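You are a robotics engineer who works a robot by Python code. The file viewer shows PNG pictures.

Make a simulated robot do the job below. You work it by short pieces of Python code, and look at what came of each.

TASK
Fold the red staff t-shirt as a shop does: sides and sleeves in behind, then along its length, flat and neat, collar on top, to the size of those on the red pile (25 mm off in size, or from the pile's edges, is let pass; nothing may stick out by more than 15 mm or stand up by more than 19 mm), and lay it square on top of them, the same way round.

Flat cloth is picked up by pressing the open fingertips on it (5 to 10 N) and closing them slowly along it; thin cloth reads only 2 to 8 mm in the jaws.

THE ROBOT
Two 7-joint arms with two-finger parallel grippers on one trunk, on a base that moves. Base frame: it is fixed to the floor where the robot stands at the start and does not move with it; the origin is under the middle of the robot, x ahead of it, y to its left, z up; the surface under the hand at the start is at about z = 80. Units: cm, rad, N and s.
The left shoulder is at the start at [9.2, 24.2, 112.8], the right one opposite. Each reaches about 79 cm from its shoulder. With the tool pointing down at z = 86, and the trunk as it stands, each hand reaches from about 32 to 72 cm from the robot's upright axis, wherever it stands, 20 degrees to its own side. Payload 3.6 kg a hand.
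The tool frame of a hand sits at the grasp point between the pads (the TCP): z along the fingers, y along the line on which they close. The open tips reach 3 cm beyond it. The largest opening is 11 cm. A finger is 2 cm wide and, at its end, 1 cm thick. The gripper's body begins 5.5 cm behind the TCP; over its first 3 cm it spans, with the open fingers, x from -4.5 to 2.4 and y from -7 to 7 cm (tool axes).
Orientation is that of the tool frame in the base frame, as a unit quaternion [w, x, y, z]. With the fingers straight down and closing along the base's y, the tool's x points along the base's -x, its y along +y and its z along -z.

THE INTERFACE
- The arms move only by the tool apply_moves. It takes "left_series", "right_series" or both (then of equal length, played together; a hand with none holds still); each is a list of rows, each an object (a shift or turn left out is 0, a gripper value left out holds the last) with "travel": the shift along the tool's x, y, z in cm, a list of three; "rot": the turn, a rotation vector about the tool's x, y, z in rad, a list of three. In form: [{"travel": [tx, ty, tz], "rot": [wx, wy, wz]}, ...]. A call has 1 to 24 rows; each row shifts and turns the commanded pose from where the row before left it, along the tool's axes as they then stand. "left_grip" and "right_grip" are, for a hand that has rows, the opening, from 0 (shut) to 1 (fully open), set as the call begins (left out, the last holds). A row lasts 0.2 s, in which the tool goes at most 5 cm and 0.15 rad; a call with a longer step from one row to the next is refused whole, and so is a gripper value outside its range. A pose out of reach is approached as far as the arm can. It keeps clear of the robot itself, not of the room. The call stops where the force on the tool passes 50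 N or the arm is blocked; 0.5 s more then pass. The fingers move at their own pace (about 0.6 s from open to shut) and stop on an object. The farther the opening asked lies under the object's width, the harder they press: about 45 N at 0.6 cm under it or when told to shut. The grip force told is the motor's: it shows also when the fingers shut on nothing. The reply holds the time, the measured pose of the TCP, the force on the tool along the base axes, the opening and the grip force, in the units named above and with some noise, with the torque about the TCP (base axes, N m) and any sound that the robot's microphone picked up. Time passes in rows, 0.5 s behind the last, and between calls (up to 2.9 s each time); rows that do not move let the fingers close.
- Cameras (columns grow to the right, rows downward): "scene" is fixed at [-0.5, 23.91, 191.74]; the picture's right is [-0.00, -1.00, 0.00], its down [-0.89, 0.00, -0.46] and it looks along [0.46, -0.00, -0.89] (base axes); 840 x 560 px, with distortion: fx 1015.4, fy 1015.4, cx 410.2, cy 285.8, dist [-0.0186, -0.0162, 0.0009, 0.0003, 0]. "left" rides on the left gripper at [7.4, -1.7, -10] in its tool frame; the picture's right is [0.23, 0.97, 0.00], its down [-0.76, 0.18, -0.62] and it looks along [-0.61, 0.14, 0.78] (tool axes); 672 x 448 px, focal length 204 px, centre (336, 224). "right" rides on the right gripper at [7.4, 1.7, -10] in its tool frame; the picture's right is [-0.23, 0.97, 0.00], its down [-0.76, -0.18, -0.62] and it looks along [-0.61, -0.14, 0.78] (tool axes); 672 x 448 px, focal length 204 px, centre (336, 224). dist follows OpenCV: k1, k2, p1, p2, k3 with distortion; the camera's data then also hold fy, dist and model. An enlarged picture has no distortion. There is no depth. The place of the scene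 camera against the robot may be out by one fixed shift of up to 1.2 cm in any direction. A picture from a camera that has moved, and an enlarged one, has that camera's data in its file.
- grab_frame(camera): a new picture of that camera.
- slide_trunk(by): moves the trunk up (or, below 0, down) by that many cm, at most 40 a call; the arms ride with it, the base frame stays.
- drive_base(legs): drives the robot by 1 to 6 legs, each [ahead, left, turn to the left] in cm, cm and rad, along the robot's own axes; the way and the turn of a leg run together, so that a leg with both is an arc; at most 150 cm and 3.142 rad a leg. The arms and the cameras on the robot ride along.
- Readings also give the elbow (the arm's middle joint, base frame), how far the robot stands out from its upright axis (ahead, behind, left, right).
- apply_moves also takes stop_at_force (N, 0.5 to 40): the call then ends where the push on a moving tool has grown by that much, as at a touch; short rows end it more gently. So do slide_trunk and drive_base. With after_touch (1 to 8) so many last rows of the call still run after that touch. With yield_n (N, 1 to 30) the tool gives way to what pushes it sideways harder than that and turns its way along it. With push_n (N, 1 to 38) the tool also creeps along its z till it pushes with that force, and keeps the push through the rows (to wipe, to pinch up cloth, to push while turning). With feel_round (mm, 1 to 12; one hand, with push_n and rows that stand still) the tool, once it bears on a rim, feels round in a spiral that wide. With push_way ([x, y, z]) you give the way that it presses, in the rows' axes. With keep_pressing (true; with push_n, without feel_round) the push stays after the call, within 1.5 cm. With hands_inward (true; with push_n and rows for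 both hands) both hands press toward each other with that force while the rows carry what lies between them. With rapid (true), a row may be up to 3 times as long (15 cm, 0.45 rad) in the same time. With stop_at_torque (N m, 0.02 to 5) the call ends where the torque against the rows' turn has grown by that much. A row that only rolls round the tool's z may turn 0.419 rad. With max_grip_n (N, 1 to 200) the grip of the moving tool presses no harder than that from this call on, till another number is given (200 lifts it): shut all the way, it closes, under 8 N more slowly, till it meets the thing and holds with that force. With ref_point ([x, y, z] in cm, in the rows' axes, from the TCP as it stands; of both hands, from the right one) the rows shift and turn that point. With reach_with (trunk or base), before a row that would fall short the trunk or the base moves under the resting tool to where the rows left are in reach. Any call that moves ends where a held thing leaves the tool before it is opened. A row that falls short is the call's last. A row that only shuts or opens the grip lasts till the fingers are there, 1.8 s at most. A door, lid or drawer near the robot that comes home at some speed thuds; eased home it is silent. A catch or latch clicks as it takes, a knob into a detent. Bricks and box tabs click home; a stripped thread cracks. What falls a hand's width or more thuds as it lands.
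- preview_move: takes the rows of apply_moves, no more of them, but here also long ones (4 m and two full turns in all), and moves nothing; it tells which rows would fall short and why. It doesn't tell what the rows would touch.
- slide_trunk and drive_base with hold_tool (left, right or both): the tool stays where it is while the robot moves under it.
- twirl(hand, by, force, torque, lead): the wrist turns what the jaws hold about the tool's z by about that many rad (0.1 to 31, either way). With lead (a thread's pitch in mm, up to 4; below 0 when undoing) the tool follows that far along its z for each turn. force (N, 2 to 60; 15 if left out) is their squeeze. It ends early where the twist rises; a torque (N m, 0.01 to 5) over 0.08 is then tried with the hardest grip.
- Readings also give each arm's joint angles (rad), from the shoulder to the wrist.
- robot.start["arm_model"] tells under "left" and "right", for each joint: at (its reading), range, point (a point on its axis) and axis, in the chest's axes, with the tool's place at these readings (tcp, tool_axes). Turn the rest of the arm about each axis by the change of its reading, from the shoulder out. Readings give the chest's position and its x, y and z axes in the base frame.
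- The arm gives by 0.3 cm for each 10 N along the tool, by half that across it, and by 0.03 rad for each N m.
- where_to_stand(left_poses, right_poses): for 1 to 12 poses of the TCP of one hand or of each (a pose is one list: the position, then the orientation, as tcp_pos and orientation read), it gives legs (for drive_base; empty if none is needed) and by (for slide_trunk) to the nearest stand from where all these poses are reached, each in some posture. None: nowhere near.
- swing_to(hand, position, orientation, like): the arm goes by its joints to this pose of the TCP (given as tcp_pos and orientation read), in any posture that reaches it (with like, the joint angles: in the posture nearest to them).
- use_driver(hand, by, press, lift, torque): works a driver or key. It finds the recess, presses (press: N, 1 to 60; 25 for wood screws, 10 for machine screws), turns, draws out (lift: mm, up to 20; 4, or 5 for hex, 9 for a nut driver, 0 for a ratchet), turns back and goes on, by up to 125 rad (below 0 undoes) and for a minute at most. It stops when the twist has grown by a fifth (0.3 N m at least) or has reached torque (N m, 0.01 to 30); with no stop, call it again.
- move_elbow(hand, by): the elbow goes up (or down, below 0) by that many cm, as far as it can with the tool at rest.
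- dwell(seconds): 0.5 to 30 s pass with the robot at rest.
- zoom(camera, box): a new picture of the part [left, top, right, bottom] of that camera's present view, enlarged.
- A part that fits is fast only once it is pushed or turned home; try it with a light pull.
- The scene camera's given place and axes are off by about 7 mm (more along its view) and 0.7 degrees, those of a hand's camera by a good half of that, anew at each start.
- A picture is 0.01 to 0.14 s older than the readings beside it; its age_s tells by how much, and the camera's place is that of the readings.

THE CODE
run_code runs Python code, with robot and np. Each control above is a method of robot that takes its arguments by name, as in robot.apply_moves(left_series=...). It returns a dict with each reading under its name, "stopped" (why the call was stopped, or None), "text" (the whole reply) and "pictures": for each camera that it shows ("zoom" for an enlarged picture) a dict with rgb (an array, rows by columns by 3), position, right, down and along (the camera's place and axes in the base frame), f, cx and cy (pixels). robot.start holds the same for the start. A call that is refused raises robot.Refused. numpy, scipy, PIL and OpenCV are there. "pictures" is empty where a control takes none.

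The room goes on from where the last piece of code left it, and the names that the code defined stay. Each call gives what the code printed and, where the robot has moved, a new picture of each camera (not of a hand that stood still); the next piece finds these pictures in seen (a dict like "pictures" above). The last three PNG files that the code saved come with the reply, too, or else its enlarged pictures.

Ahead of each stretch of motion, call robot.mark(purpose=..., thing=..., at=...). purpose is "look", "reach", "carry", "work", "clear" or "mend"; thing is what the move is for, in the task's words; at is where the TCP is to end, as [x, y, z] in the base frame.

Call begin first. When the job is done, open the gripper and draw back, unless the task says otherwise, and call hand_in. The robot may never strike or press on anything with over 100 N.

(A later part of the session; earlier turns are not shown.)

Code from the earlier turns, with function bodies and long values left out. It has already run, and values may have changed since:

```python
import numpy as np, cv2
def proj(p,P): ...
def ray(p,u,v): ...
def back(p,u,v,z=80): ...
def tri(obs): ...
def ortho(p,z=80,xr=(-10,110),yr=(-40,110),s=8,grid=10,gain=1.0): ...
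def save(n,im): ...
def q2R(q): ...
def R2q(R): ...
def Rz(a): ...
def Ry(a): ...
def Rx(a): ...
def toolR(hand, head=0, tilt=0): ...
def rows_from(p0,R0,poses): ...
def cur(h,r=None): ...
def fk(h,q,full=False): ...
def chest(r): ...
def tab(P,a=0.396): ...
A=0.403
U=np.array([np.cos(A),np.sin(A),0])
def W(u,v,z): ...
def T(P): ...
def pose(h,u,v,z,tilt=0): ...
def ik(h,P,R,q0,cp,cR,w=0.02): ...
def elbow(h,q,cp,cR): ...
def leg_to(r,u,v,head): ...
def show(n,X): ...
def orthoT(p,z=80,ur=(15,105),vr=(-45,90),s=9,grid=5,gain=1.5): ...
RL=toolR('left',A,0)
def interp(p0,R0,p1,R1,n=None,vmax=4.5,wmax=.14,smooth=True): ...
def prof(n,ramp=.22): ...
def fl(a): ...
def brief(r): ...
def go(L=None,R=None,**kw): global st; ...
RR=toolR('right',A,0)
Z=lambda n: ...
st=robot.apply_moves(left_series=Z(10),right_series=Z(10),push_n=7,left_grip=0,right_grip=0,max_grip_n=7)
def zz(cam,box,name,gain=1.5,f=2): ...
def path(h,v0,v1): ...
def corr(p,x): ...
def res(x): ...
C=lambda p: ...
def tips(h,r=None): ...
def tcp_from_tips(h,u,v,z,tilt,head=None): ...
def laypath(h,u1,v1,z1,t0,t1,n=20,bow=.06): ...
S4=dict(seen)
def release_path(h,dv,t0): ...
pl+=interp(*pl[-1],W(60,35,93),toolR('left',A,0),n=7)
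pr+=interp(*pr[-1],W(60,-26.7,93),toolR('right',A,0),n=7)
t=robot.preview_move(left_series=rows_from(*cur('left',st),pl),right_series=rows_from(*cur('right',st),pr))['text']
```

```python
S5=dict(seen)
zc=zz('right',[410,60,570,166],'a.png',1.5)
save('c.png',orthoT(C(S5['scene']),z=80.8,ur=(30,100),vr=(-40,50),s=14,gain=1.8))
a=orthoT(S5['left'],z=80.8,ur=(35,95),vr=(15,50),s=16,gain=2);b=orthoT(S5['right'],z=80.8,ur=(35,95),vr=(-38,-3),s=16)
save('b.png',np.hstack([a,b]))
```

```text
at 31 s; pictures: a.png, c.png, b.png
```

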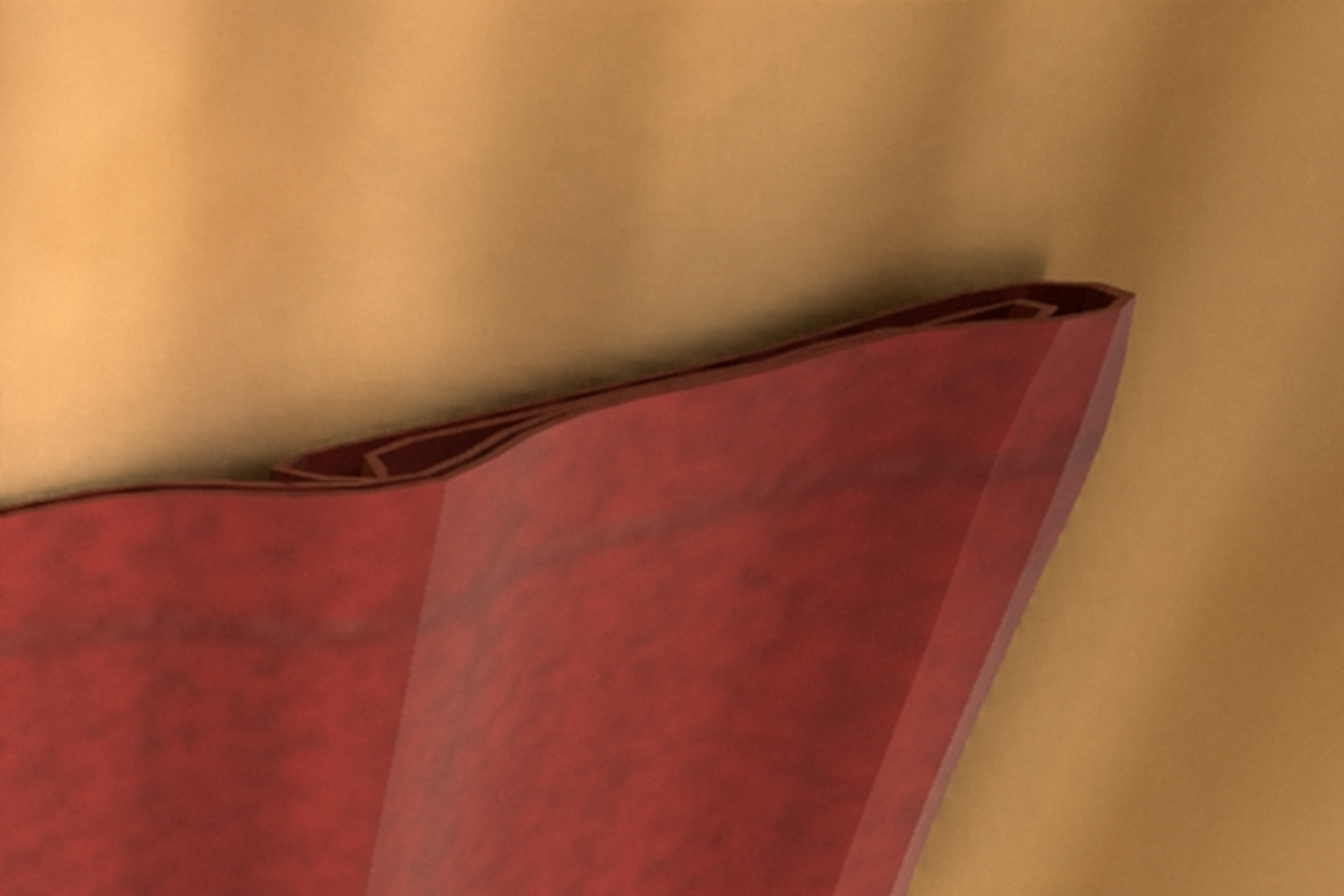

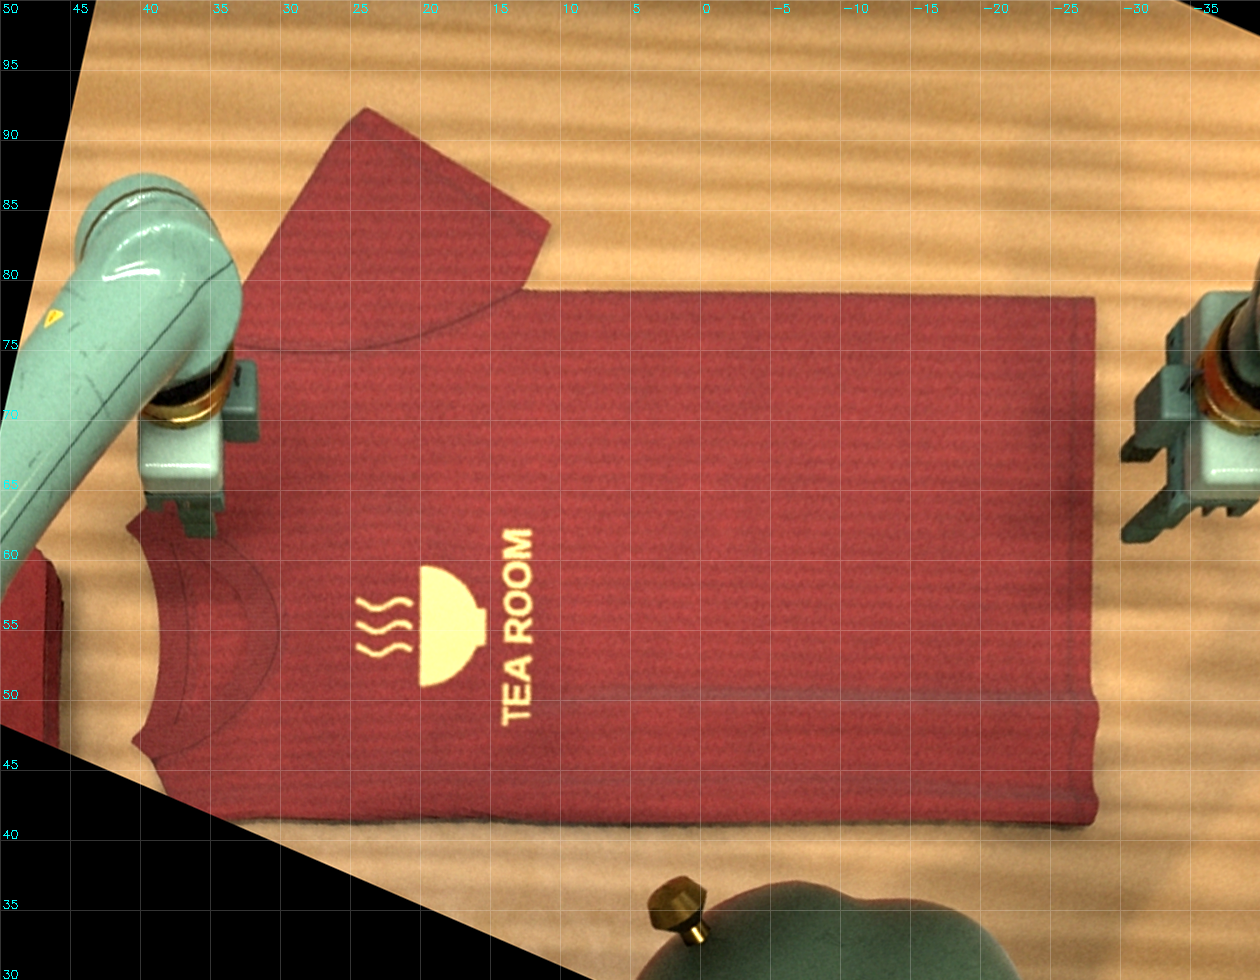

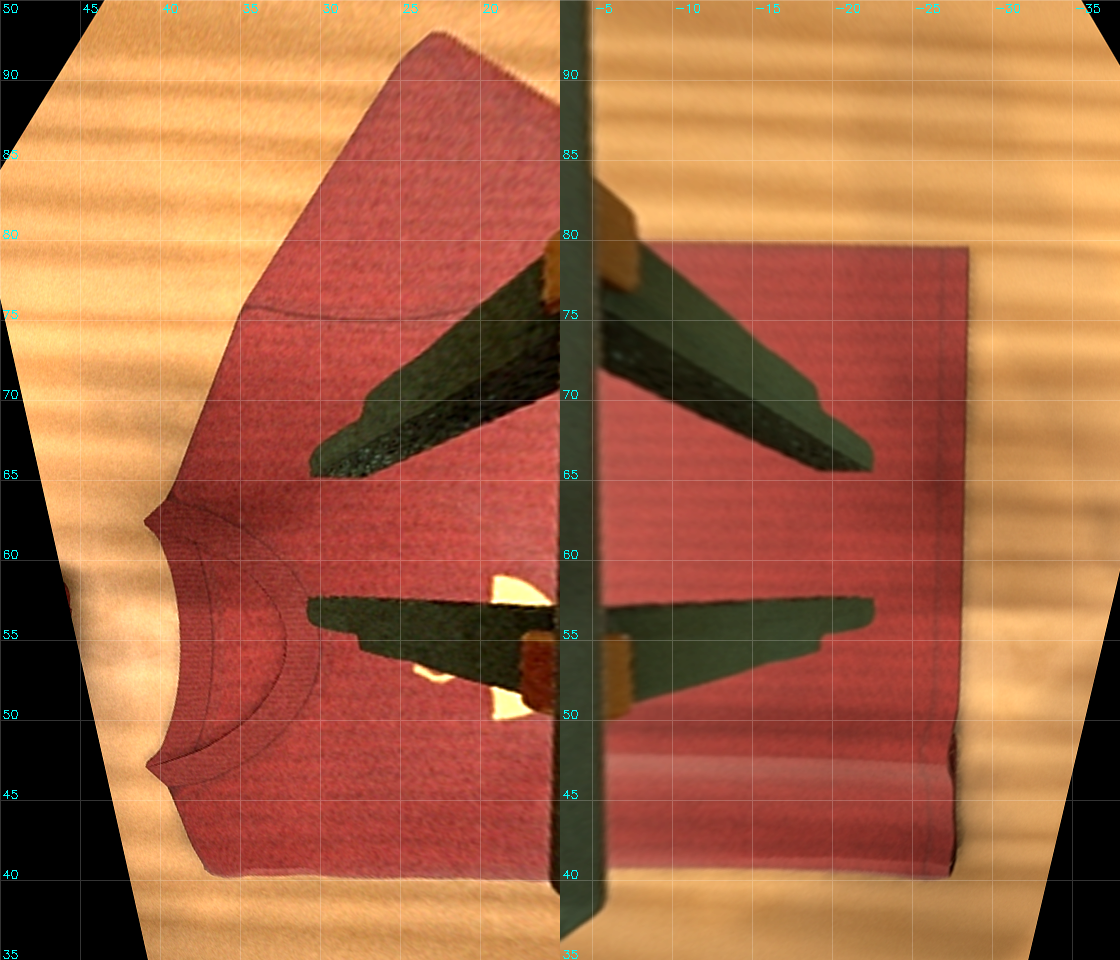

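```python
cp,cR=chest(st)
for du in [5,7,9]:
    for h,v in [('left',35.2),('right',-27)]:
        q=np.array(st[h+'_joint angles']); o=[]
        for u,z,t in [(69,80.5,0),(56,92,0),(44,104.5,0),(56,92,-.15),(69,81.8,-.35)]:
            P,R=tcp_from_tips(h,u,v,z,t); q,e=ik(h,P,R,q,cp+du*U,cR); o.append(round(e,2))
            if u==44: qt=q.copy()
        print(du,h,o,np.round(qt,2),np.round(q,2))
# does a stand 7 to 9 cm further forward exist with the trunk high? (room test)
for uu in [70,74,78]:
    Ls=[pose('left',uu,35,84.4,-.35),pose('left',uu-8,35,135,.3)];Rs=[pose('right',uu,-27,84.4,-.35),pose('right',uu-8,-27,135,.3)]
    print(uu,robot.where_to_stand(left_poses=Ls,right_poses=Rs)['text'])
```

```text
5 left [np.float64(0.0), np.float64(0.0), np.float64(0.0), np.float64(0.0), np.float64(0.36)] [ 2.36  1.28 -1.71  2.26  2.79 -2.25  0.26] [ 1.61  0.21 -1.71  0.19  2.44 -2.14 -0.84]
5 right [np.float64(0.0), np.float64(0.0), np.float64(0.0), np.float64(0.0), np.float64(0.59)] [ 2.16  1.28 -1.49  2.25  2.83 -2.35  0.32] [ 1.59  0.21 -1.48  0.19  2.23 -2.16 -0.84]
7 left [np.float64(0.0), np.float64(0.0), np.float64(0.0), np.float64(0.0), np.float64(0.0)] [ 2.38  1.32 -1.68  2.33  2.83 -2.27  0.31] [ 1.62  0.42 -1.66  0.64  2.41 -2.12 -0.62]
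7 right [np.float64(0.0), np.float64(0.0), np.float64(0.0), np.float64(0.0), np.float64(0.0)] [ 2.35  1.32 -1.66  2.31  2.83 -2.29  0.29] [ 1.61  0.4  -1.64  0.59  2.4  -2.14 -0.65]
9 left [np.float64(0.0), np.float64(0.0), np.float64(0.0), np.float64(0.0), np.float64(0.0)] [ 2.69  1.34 -1.98  2.39  2.83 -2.19  0.26] [ 1.72  0.52 -1.9   0.87  2.52 -1.95 -0.62]
9 right [np.float64(0.0), np.float64(0.0), np.float64(0.0), np.float64(0.0), np.float64(0.0)] [ 2.66  1.35 -1.96  2.38  2.83 -2.21  0.24] [ 1.71  0.51 -1.88  0.84  2.51 -1.98 -0.63]
70 legs: None
by: None
74 legs: None
by: None
78 legs: None
by: None
at 31 s; pictures: scene
```

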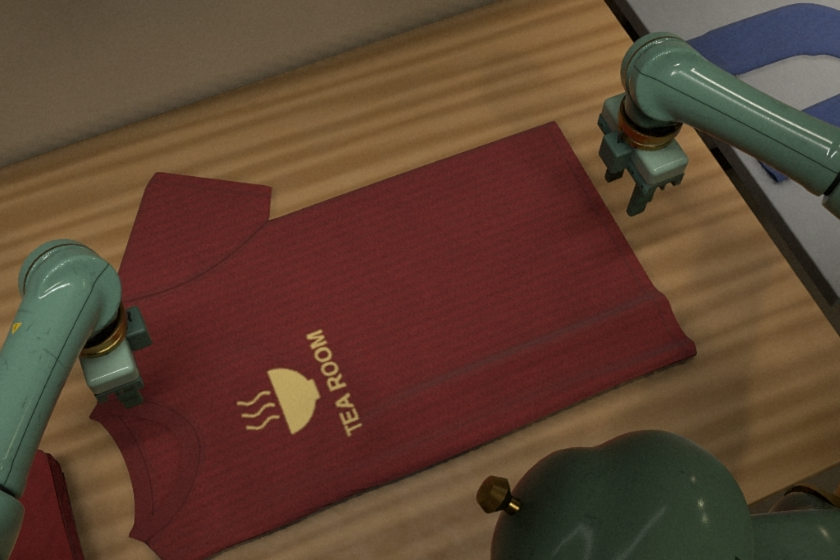

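```python
robot.mark(purpose='reach',thing='red staff t-shirt (far shoulder and hem)',at=fl(W(69,34.9,83.6)))
st=robot.drive_base(legs=[[7.3,0,0]]);brief(st)
```

```text
left uvz [67.24 35.   93.04] zaxis [ 0.007 -0.003 -1.   ] xaxis [ 0.004  1.    -0.003] F [ 0.3  0.2 -0.3] w 4.17 g 0.0 q [ 1.8   0.85 -1.64  1.49  2.17 -1.84 -0.35]
right uvz [ 67.32 -26.75  93.05] zaxis [ 0.011  0.005 -1.   ] xaxis [ 0.003 -1.    -0.005] F [ 0.1  0.2 -0.1] w 4.25 g 0.0 q [ 1.61  0.84 -1.35  1.47  2.13 -2.03 -0.28]
t 33.0 stopped None chest [ 17.4   4.4 113.2] base [7.71, 8.13, 0.402]
at 33 s; pictures: scene, right, left
```

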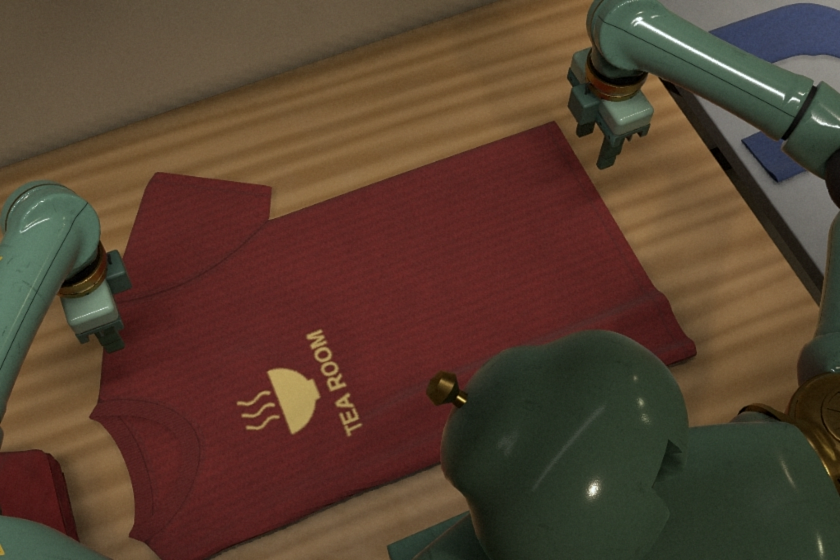

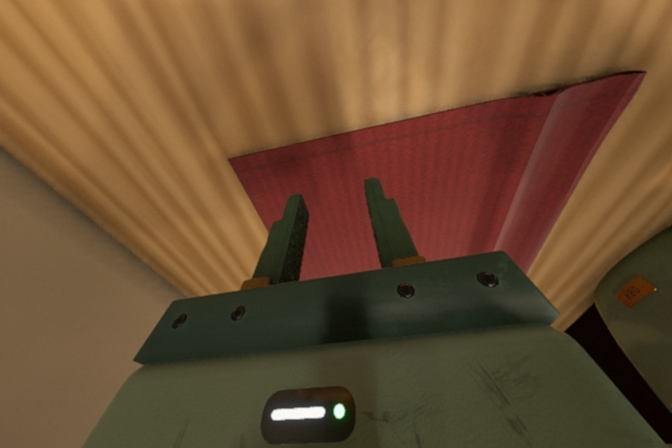

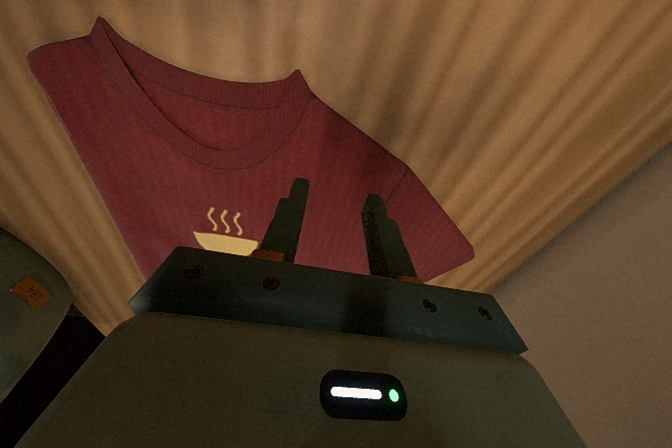

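```python
S6=dict(seen)
for n,o in [('collar near',[(S5['left'],199,44),(S6['left'],99,16)]),('collar far',[(S5['left'],377,91),(S6['left'],299,69)]),('shoulder far',[(S5['left'],464,176),(S6['left'],406,163)]),('fold corner',[(S5['left'],128,81),(S6['left'],27,55)]),
 ('hem far',[(S5['right'],171.5,174),(S6['right'],228,159.5)]),('hem fold',[(S5['right'],544,95),(S6['right'],646,71)])]:
    X,e=tri(o);print(n,np.round(T(X),2),e,np.round(T(back(*o[1],z=80.7)),2))
a=orthoT(S6['left'],z=80.7,ur=(35,95),vr=(15,50),s=16,gain=2);b=orthoT(S6['right'],z=80.7,ur=(35,95),vr=(-38,-3),s=16)
save('b.png',np.hstack([a,b]))
```

```text
collar near [46.99 40.93 80.47] [array([-0.1, -0.6]), array([0.3, 0.7])] [47.18 40.99 80.7 ]
collar far [62.59 41.05 80.7 ] [array([ 0.2, -0.7]), array([-0.1,  0.8])] [62.59 41.11 80.7 ]
shoulder far [75.1  35.41 81.36] [array([ 0.2, -0.5]), array([-0.2,  0.5])] [75.38 35.26 80.7 ]
fold corner [41.02 37.12 81.47] [array([-0.2, -1.2]), array([0.4, 1.4])] [40.18 37.03 80.7 ]
hem far [ 79.29 -28.45  80.98] [array([-0., -0.]), array([0. , 0.1])] [ 79.46 -28.38  80.7 ]
hem fold [ 41.01 -27.65  81.83] [array([-0.,  0.]), array([ 0., -0.])] [ 39.7 -27.3  80.7]
at 33 s; pictures: b.png
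```

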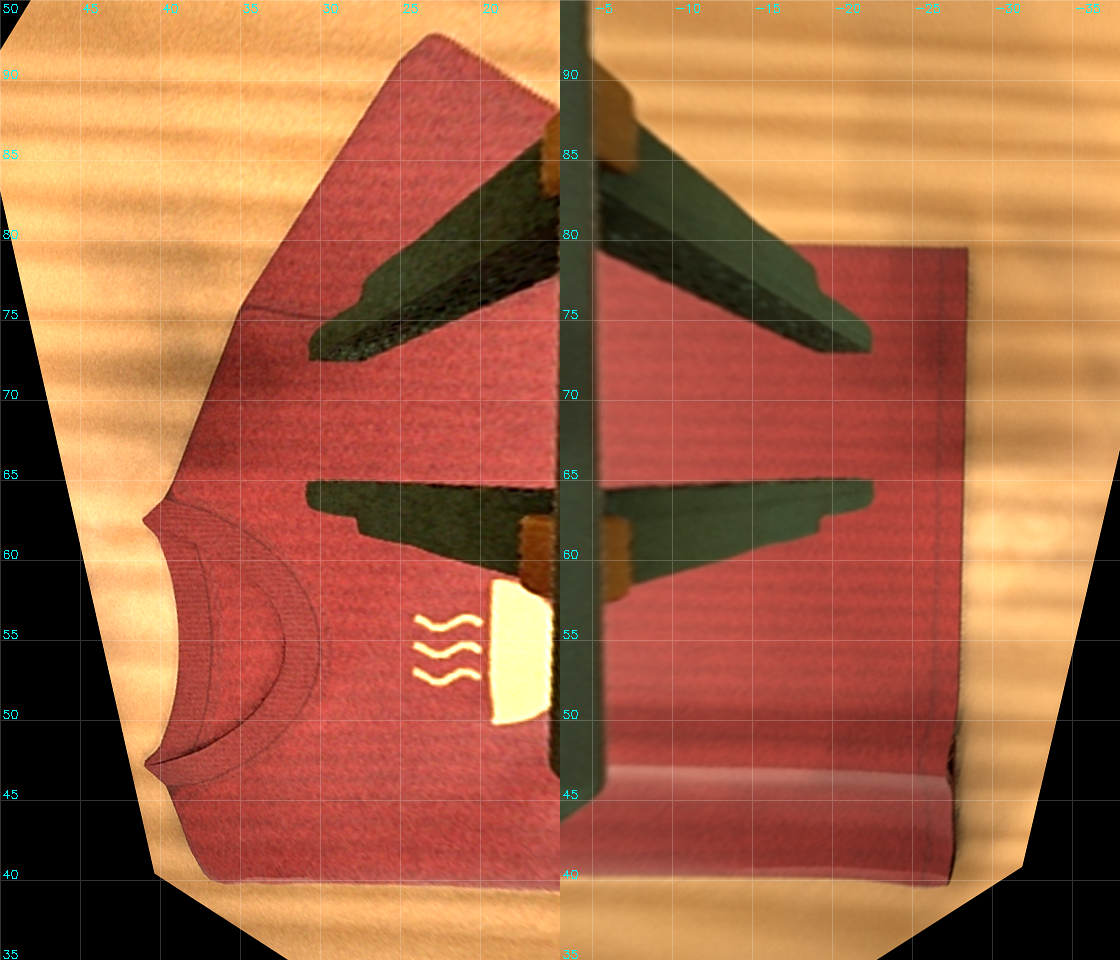

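```python
robot.mark(purpose='reach',thing='red staff t-shirt (far shoulder and hem)',at=fl(W(69.1,34.9,83.6)))
go(interp(*cur('left',st),W(69.1,34.9,84.8),RL,n=5),interp(*cur('right',st),W(69.2,-26.6,84.65),RR,n=5),left_grip=5/11,right_grip=5/11)
go(interp(*cur('left',st),W(69.1,34.9,82.6),RL,n=6,smooth=False),interp(*cur('right',st),W(69.2,-26.6,82.45),RR,n=6,smooth=False),stop_at_force=3)
st=robot.apply_moves(left_series=Z(6),right_series=Z(6),push_n=7); brief(st)
fz=[st[h+'_ft_force'][2] for h in ['left','right']]
if min(fz)>4.5:
    robot.mark(purpose='work',thing='red staff t-shirt (pinch the far fold line)',at=fl(W(67.7,34.9,83.6)))
    sh=[0,.15,.25,.25,.25,.25,.2,.05,0,0]
    rl=[{'travel':[0,-s,0],'rot':[0,0,0]} for s in sh]; rr=[{'travel':[0,s,0],'rot':[0,0,0]} for s in sh]
    print(np.round(T(cur('left',st)[1][:,1]),2),np.round(T(cur('right',st)[1][:,1]),2))
    st=robot.apply_moves(left_series=rl,right_series=rr,push_n=7,left_grip=0,right_grip=0,max_grip_n=7); brief(st)
    zz('right',[250,125,430,245],'a.png');zz('left',[250,125,430,245],'b.png',2.5);
```

```text
left uvz [69.07 34.93 84.82] zaxis [ 0.002 -0.003 -1.   ] xaxis [ 0.004  1.    -0.003] F [ 0.2  0.  -0.1] w 4.95 g 0.0 q [ 1.62  0.77 -1.62  1.33  2.01 -1.67 -0.49]
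right uvz [ 69.19 -26.63  84.68] zaxis [-0.002 -0.004 -1.   ] xaxis [ 0.006 -1.     0.004] F [-0.2  0.4  0.3] w 5.03 g 0.1 q [ 1.45  0.74 -1.33  1.3   1.92 -1.86 -0.45]
t 34.4 stopped None chest [ 17.4   4.4 113.2] base [7.71, 8.13, 0.402]
["left joints allow a turn about the tool's z of: [2.618, -3.84]", "right joints allow a turn about the tool's z of: [3.491, -2.618]"]
left uvz [69.1  34.94 83.72] zaxis [ 0.004 -0.002 -1.   ] xaxis [ 0.002  1.    -0.002] F [ 0.5 -0.2  1.6] w 4.95 g 0.0 q [ 1.6   0.76 -1.61  1.31  1.98 -1.65 -0.51]
right uvz [ 69.22 -26.55  83.63] zaxis [ 0.001  0.006 -1.   ] xaxis [-0.004 -1.    -0.006] F [0.4 0.4 0.9] w 5.03 g 0.1 q [ 1.43  0.74 -1.32  1.29  1.9  -1.83 -0.46]
t 35.9 stopped stopped in row 5 (left hand): the force on the tool changed by as much as was asked; the commanded pose now lies on the row's line, as far along as the tool got chest [ 17.4   4.4 113.2] base [7.71, 8.13, 0.402]
["left joints allow a turn about the tool's z of: [2.618, -3.84]", "right joints allow a turn about the tool's z of: [3.491, -2.618]", "stopped in row 5 (left hand): the force on the tool changed by as much as was asked; the commanded pose now lies on the row's line, as far along as the tool got"]
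left uvz [69.06 34.92 83.67] zaxis [ 0.004  0.005 -1.   ] xaxis [-0.007  1.     0.005] F [ 1.6 -0.   7.3] w 4.95 g 0.0 q [ 1.6   0.75 -1.62  1.31  1.98 -1.65 -0.49]
right uvz [ 69.18 -26.54  83.55] zaxis [ 0.006  0.006 -1.   ] xaxis [-0.004 -1.    -0.006] F [-0.9  0.   7.6] w 5.03 g 0.0 q [ 1.42  0.73 -1.32  1.29  1.89 -1.82 -0.46]
t 37.2 stopped None chest [ 17.3   4.4 113.2] base [7.71, 8.13, 0.402]
["left joints allow a turn about the tool's z of: [2.618, -3.84]", "right joints allow a turn about the tool's z of: [3.491, -2.618]"]
[1.   0.01 0.  ] [-1.    0.   -0.01]
left uvz [67.73 34.9  83.67] zaxis [ 0.006 -0.001 -1.   ] xaxis [ 0.002  1.    -0.001] F [ 1.5 -0.2  7. ] w 0.35 g 16.0 q [ 1.59  0.8  -1.61  1.39  1.97 -1.64 -0.47]
right uvz [ 67.86 -26.5   83.54] zaxis [ 0.006  0.002 -1.   ] xaxis [-0.004 -1.    -0.002] F [ 2.5 -0.1  7.6] w 0.43 g 8.4 q [ 1.41  0.78 -1.32  1.37  1.89 -1.82 -0.42]
t 42.2 stopped None chest [ 17.3   4.4 113.2] base [7.71, 8.13, 0.402]
["left joints allow a turn about the tool's z of: [2.618, -3.665]", "right joints allow a turn about the tool's z of: [3.491, -2.618]"]
at 42 s; pictures: scene, right, left, a.png, b.png
```

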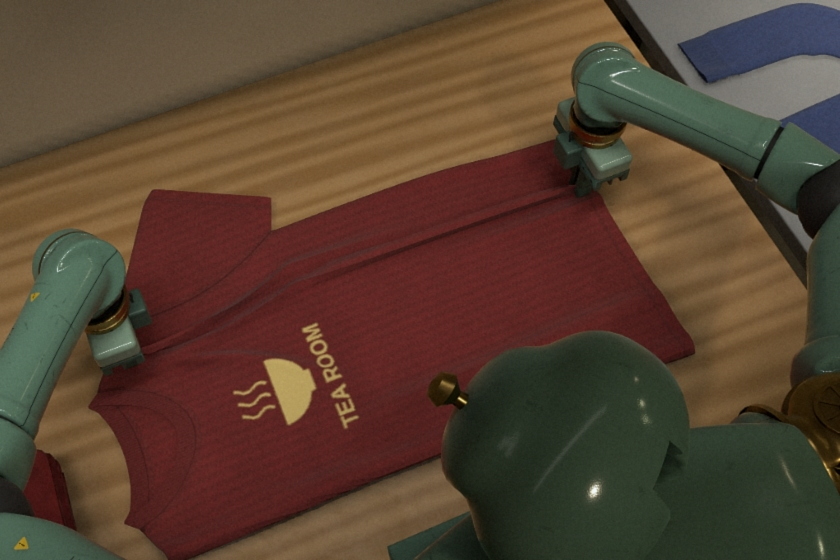

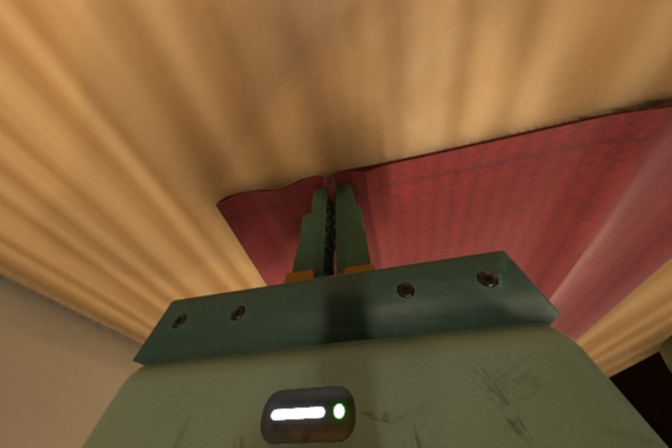

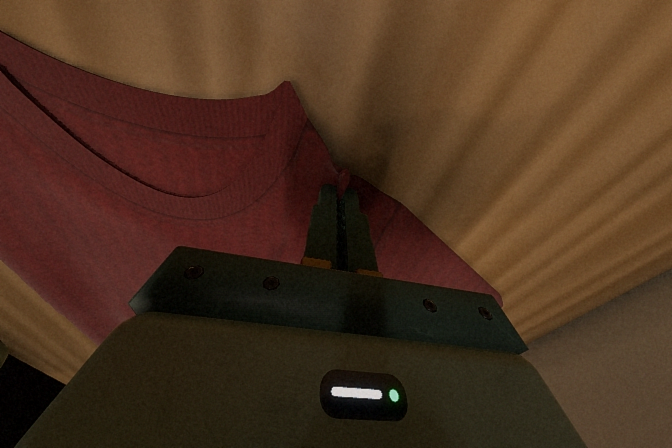

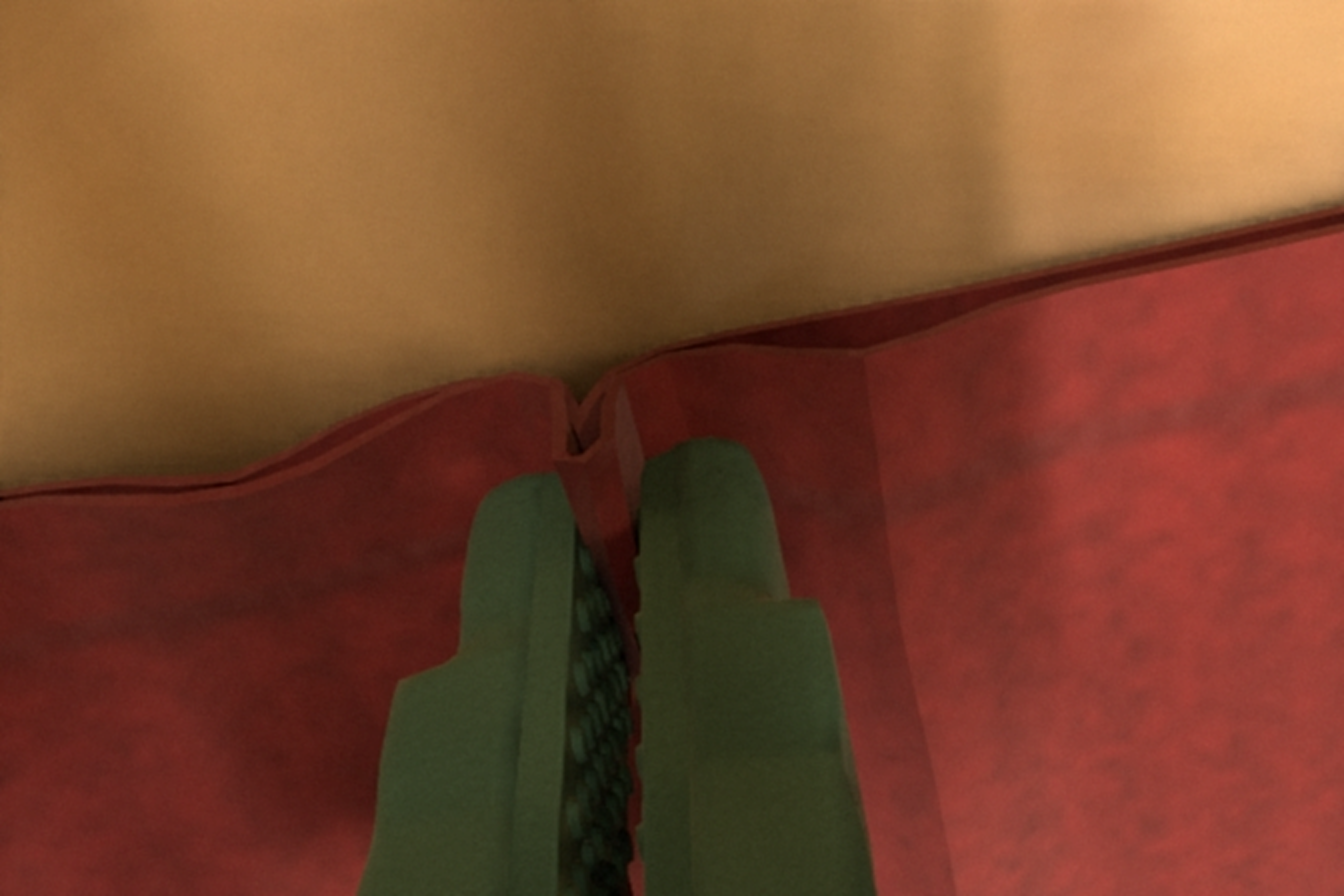

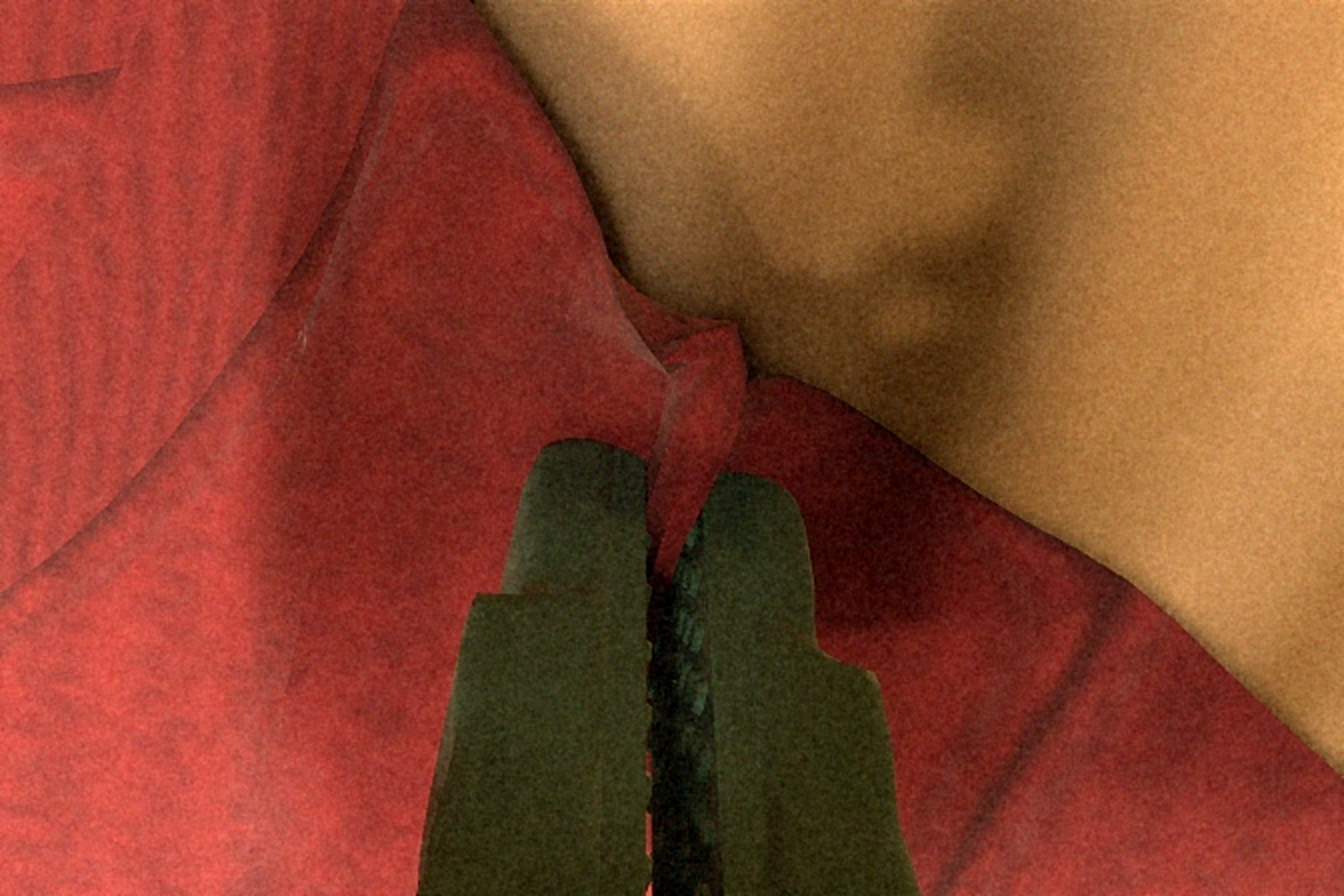

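```python
def liftpath(h,u1,v1,z1,t1,n=14):
    a=tips(h); out=[]
    for s in prof(n):
        out.append(tcp_from_tips(h,a[0]+(u1-a[0])*s**1.1,a[1]+(v1-a[1])*min(1,3*s),a[2]+(z1-a[2])*s,t1*s))
    return out
for t1 in [0,.1,.2]:
    pl=liftpath('left',44.5,35.35,104.4,t1);pr=liftpath('right',44.3,-26.95,104.3,t1)
    t=robot.preview_move(left_series=rows_from(*cur('left',st),pl),right_series=rows_from(*cur('right',st),pr))['text'];print(t1,t)
    if t.startswith('every'): break
if t.startswith('every'):
    robot.mark(purpose='work',thing='red staff t-shirt (fold far side and sleeve in behind)',at=fl(pl[-1][0]))
    go(pl,pr,left_grip=0,right_grip=0,max_grip_n=30)
```

```text
0 every row is in reach
left uvz [ 44.58  35.16 107.17] zaxis [-0.005  0.004 -1.   ] xaxis [-0.003  1.     0.004] F [ 0.1 -0.8 -0.7] w 0.35 g 27.6 q [ 2.34  1.31 -1.65  2.32  2.83 -2.28  0.31]
right uvz [ 44.32 -27.09 107.06] zaxis [-0.006  0.001 -1.   ] xaxis [ 0.006 -1.    -0.001] F [ 0.1  0.7 -0.3] w 0.35 g 27.8 q [ 2.15  1.33 -1.45  2.32  2.87 -2.36  0.36]
t 45.6 stopped None chest [ 17.4   4.4 113.2] base [7.71, 8.13, 0.402]
["left joints allow a turn about the tool's z of: [3.316, -2.967]", "right joints allow a turn about the tool's z of: [2.793, -3.316]"]
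at 46 s; pictures: scene, right, left
```

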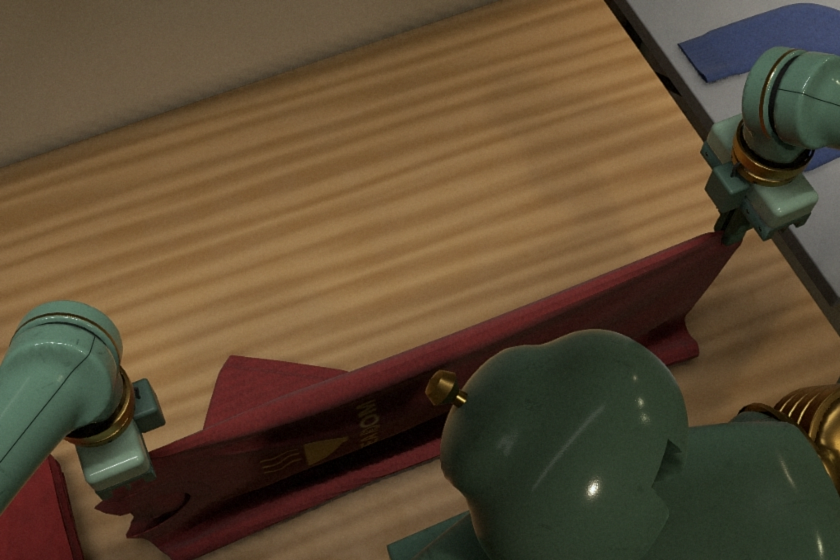

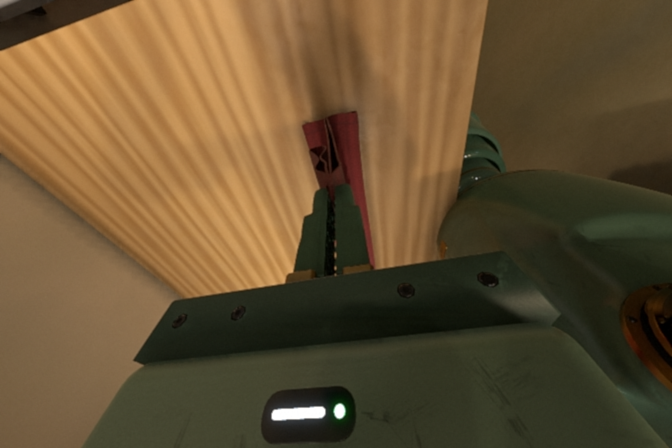

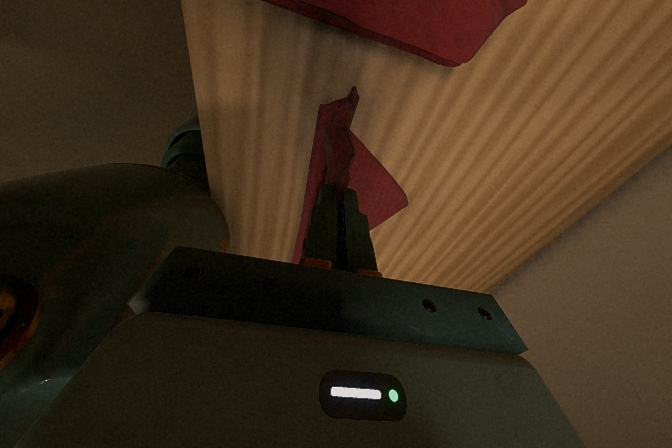

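```python
S7=dict(seen)
za=zz('scene',[80,330,420,560],'a.png',2,1.5);zb=zz('left',[240,70,460,240],'b.png',3);zc=zz('right',[265,95,405,200],'c.png',1.8)
```

```text
at 46 s; pictures: a.png, b.png, c.png
```

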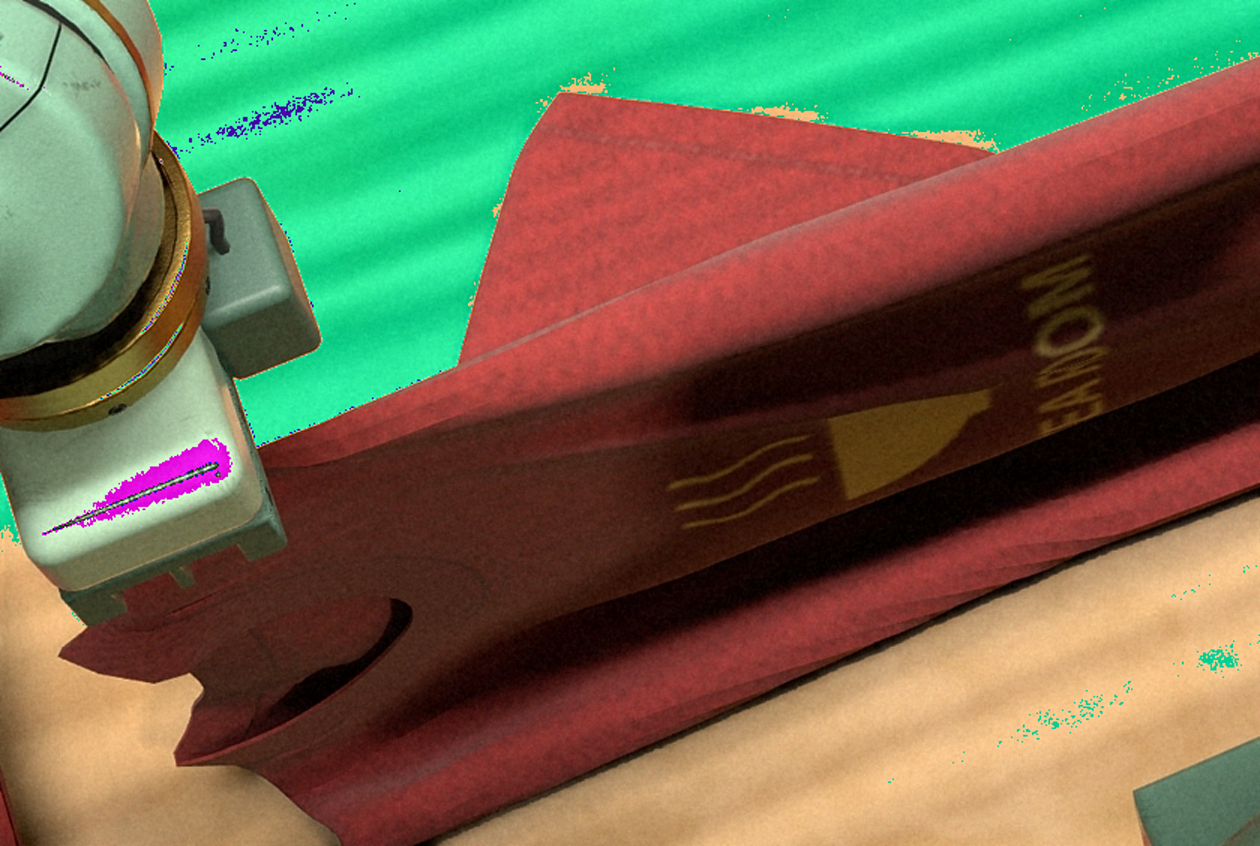

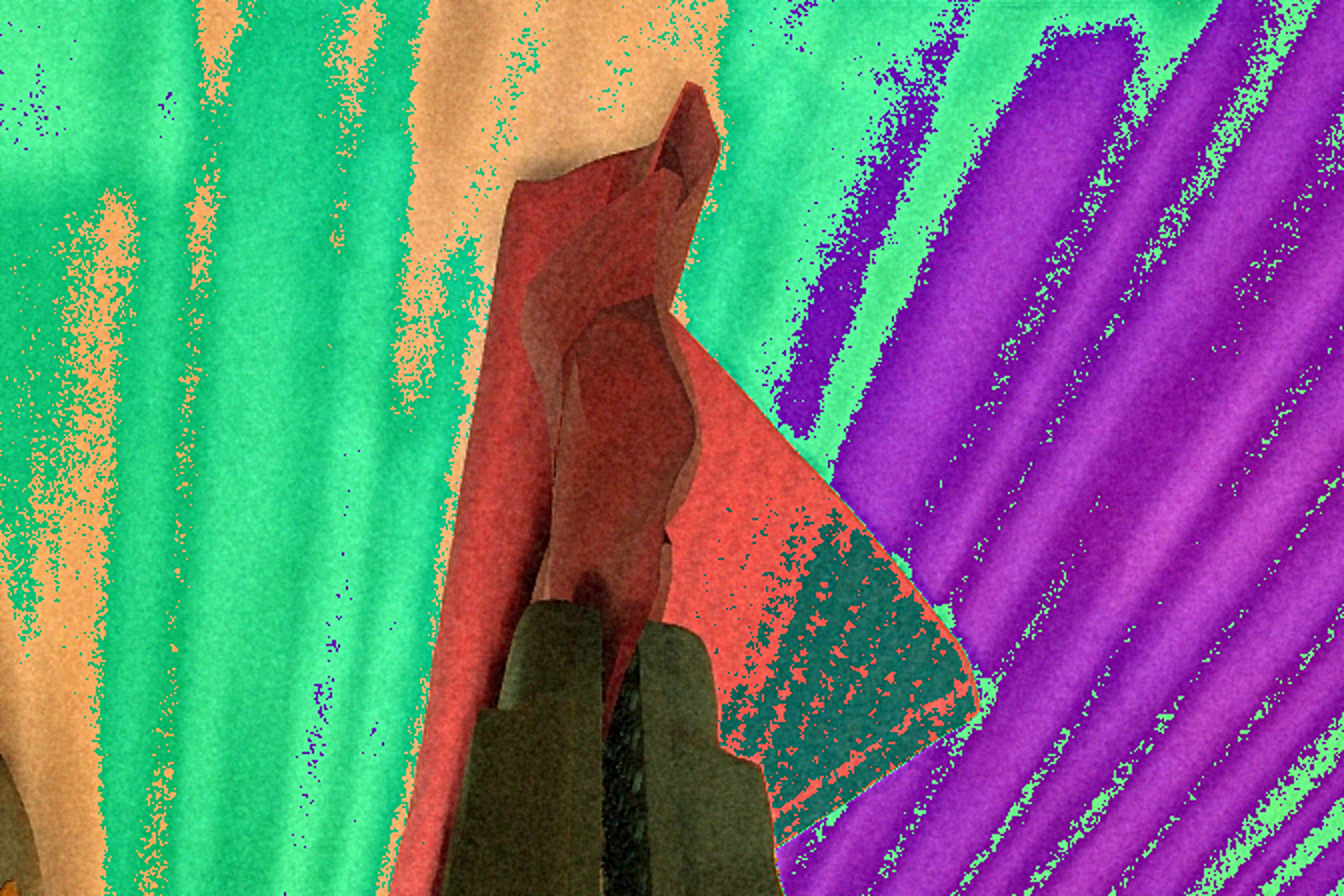

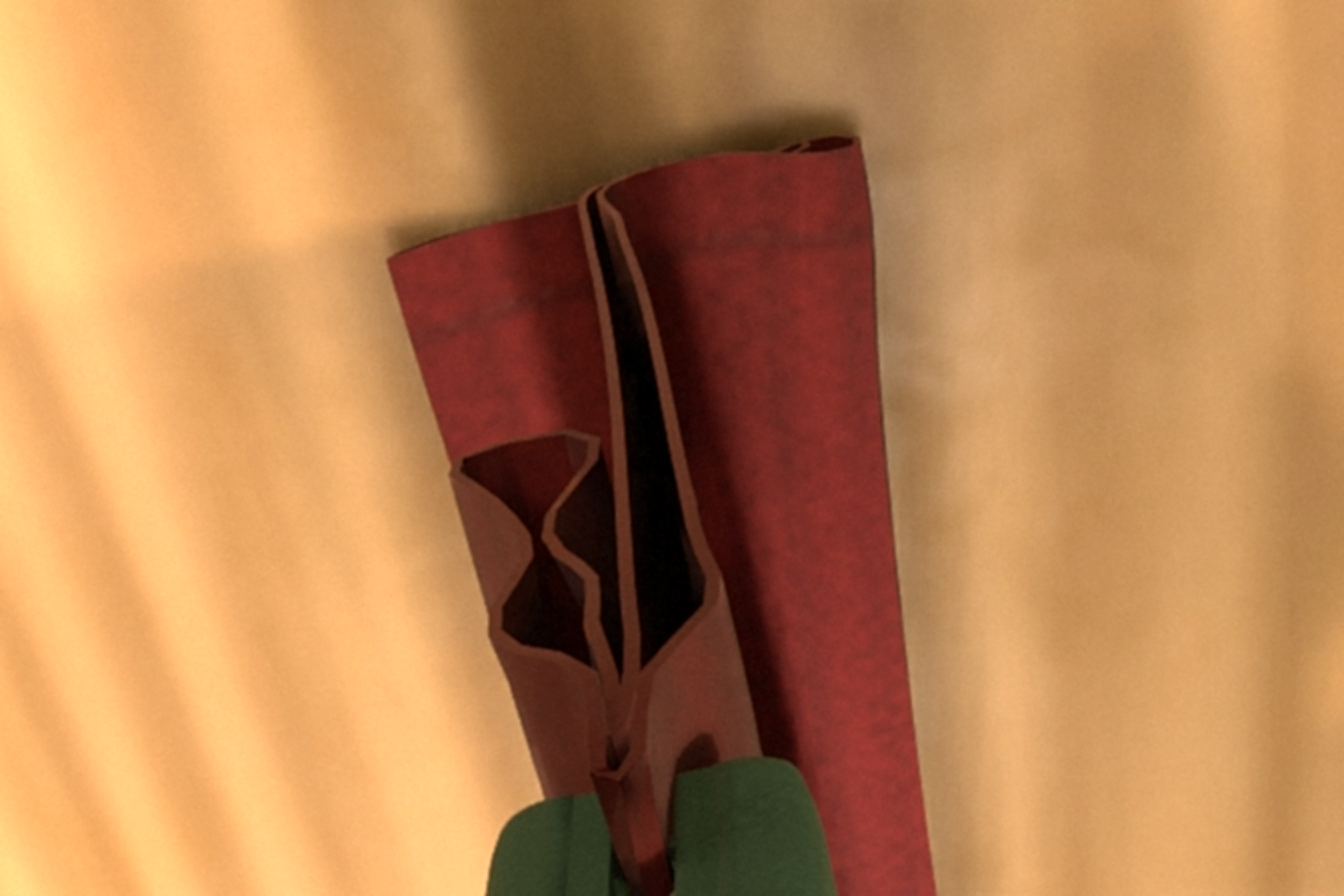

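```python
def zz(cam,box,name,gain=1.5,f=2):
    z=robot.zoom(camera=cam,box=box)['pictures']['zoom']; save(name,cv2.resize(np.clip(z['rgb'].astype(float)*gain,0,255).astype(np.uint8),None,fx=f,fy=f,interpolation=cv2.INTER_CUBIC)); return z
X,e=tri([(C(za),560/1.5,93/1.5),(zb,980/2,715/2)]);show('lying sleeve tip',X);print(e)
show('fold1 edge hem',back(zc,860/2,140/2,81.3));show('flap1 end',back(zc,388/2,260/2,80.9));show('body bottom',back(zc,595/2,190/2,84))
show('fold1 edge shoulder',back(zb,515/2,182/2,81.2))
for z in [95,96.5]: show('flap2 seam',back(zc,455/2,470/2,z));show('flap2 loop',back(zc,595/2,435/2,z))
for u in [42,44,46,48,50]: print(u,[np.round(2*proj(zb,W(u,24,z))) for z in [81,83]])
zb2=zz('left',[295,110,395,200],'b.png',3.0)
za2=zz('scene',[80,330,420,560],'a.png',2.0,1.5)
```

```text
lying sleeve tip [62.57 23.25 81.86]
[array([0.9, 1.7]), array([1.2, 0.4])]
fold1 edge hem [ 40.63 -27.71  81.3 ]
flap1 end [ 49.74 -27.66  80.9 ]
body bottom [ 45.32 -28.5   84.  ]
fold1 edge shoulder [41.48 36.93 81.2 ]
flap2 seam [ 46.96 -27.82  95.  ]
flap2 loop [ 45.13 -27.84  95.  ]
flap2 seam [ 46.66 -28.27  96.5 ]
flap2 loop [ 44.97 -28.29  96.5 ]
42 [array([466., 579.]), array([461., 604.])]
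44 [array([520., 590.]), array([516., 616.])]
46 [array([573., 601.]), array([571., 627.])]
48 [array([625., 612.]), array([626., 638.])]
50 [array([676., 623.]), array([679., 650.])]
at 46 s; pictures: b.png, a.png
```

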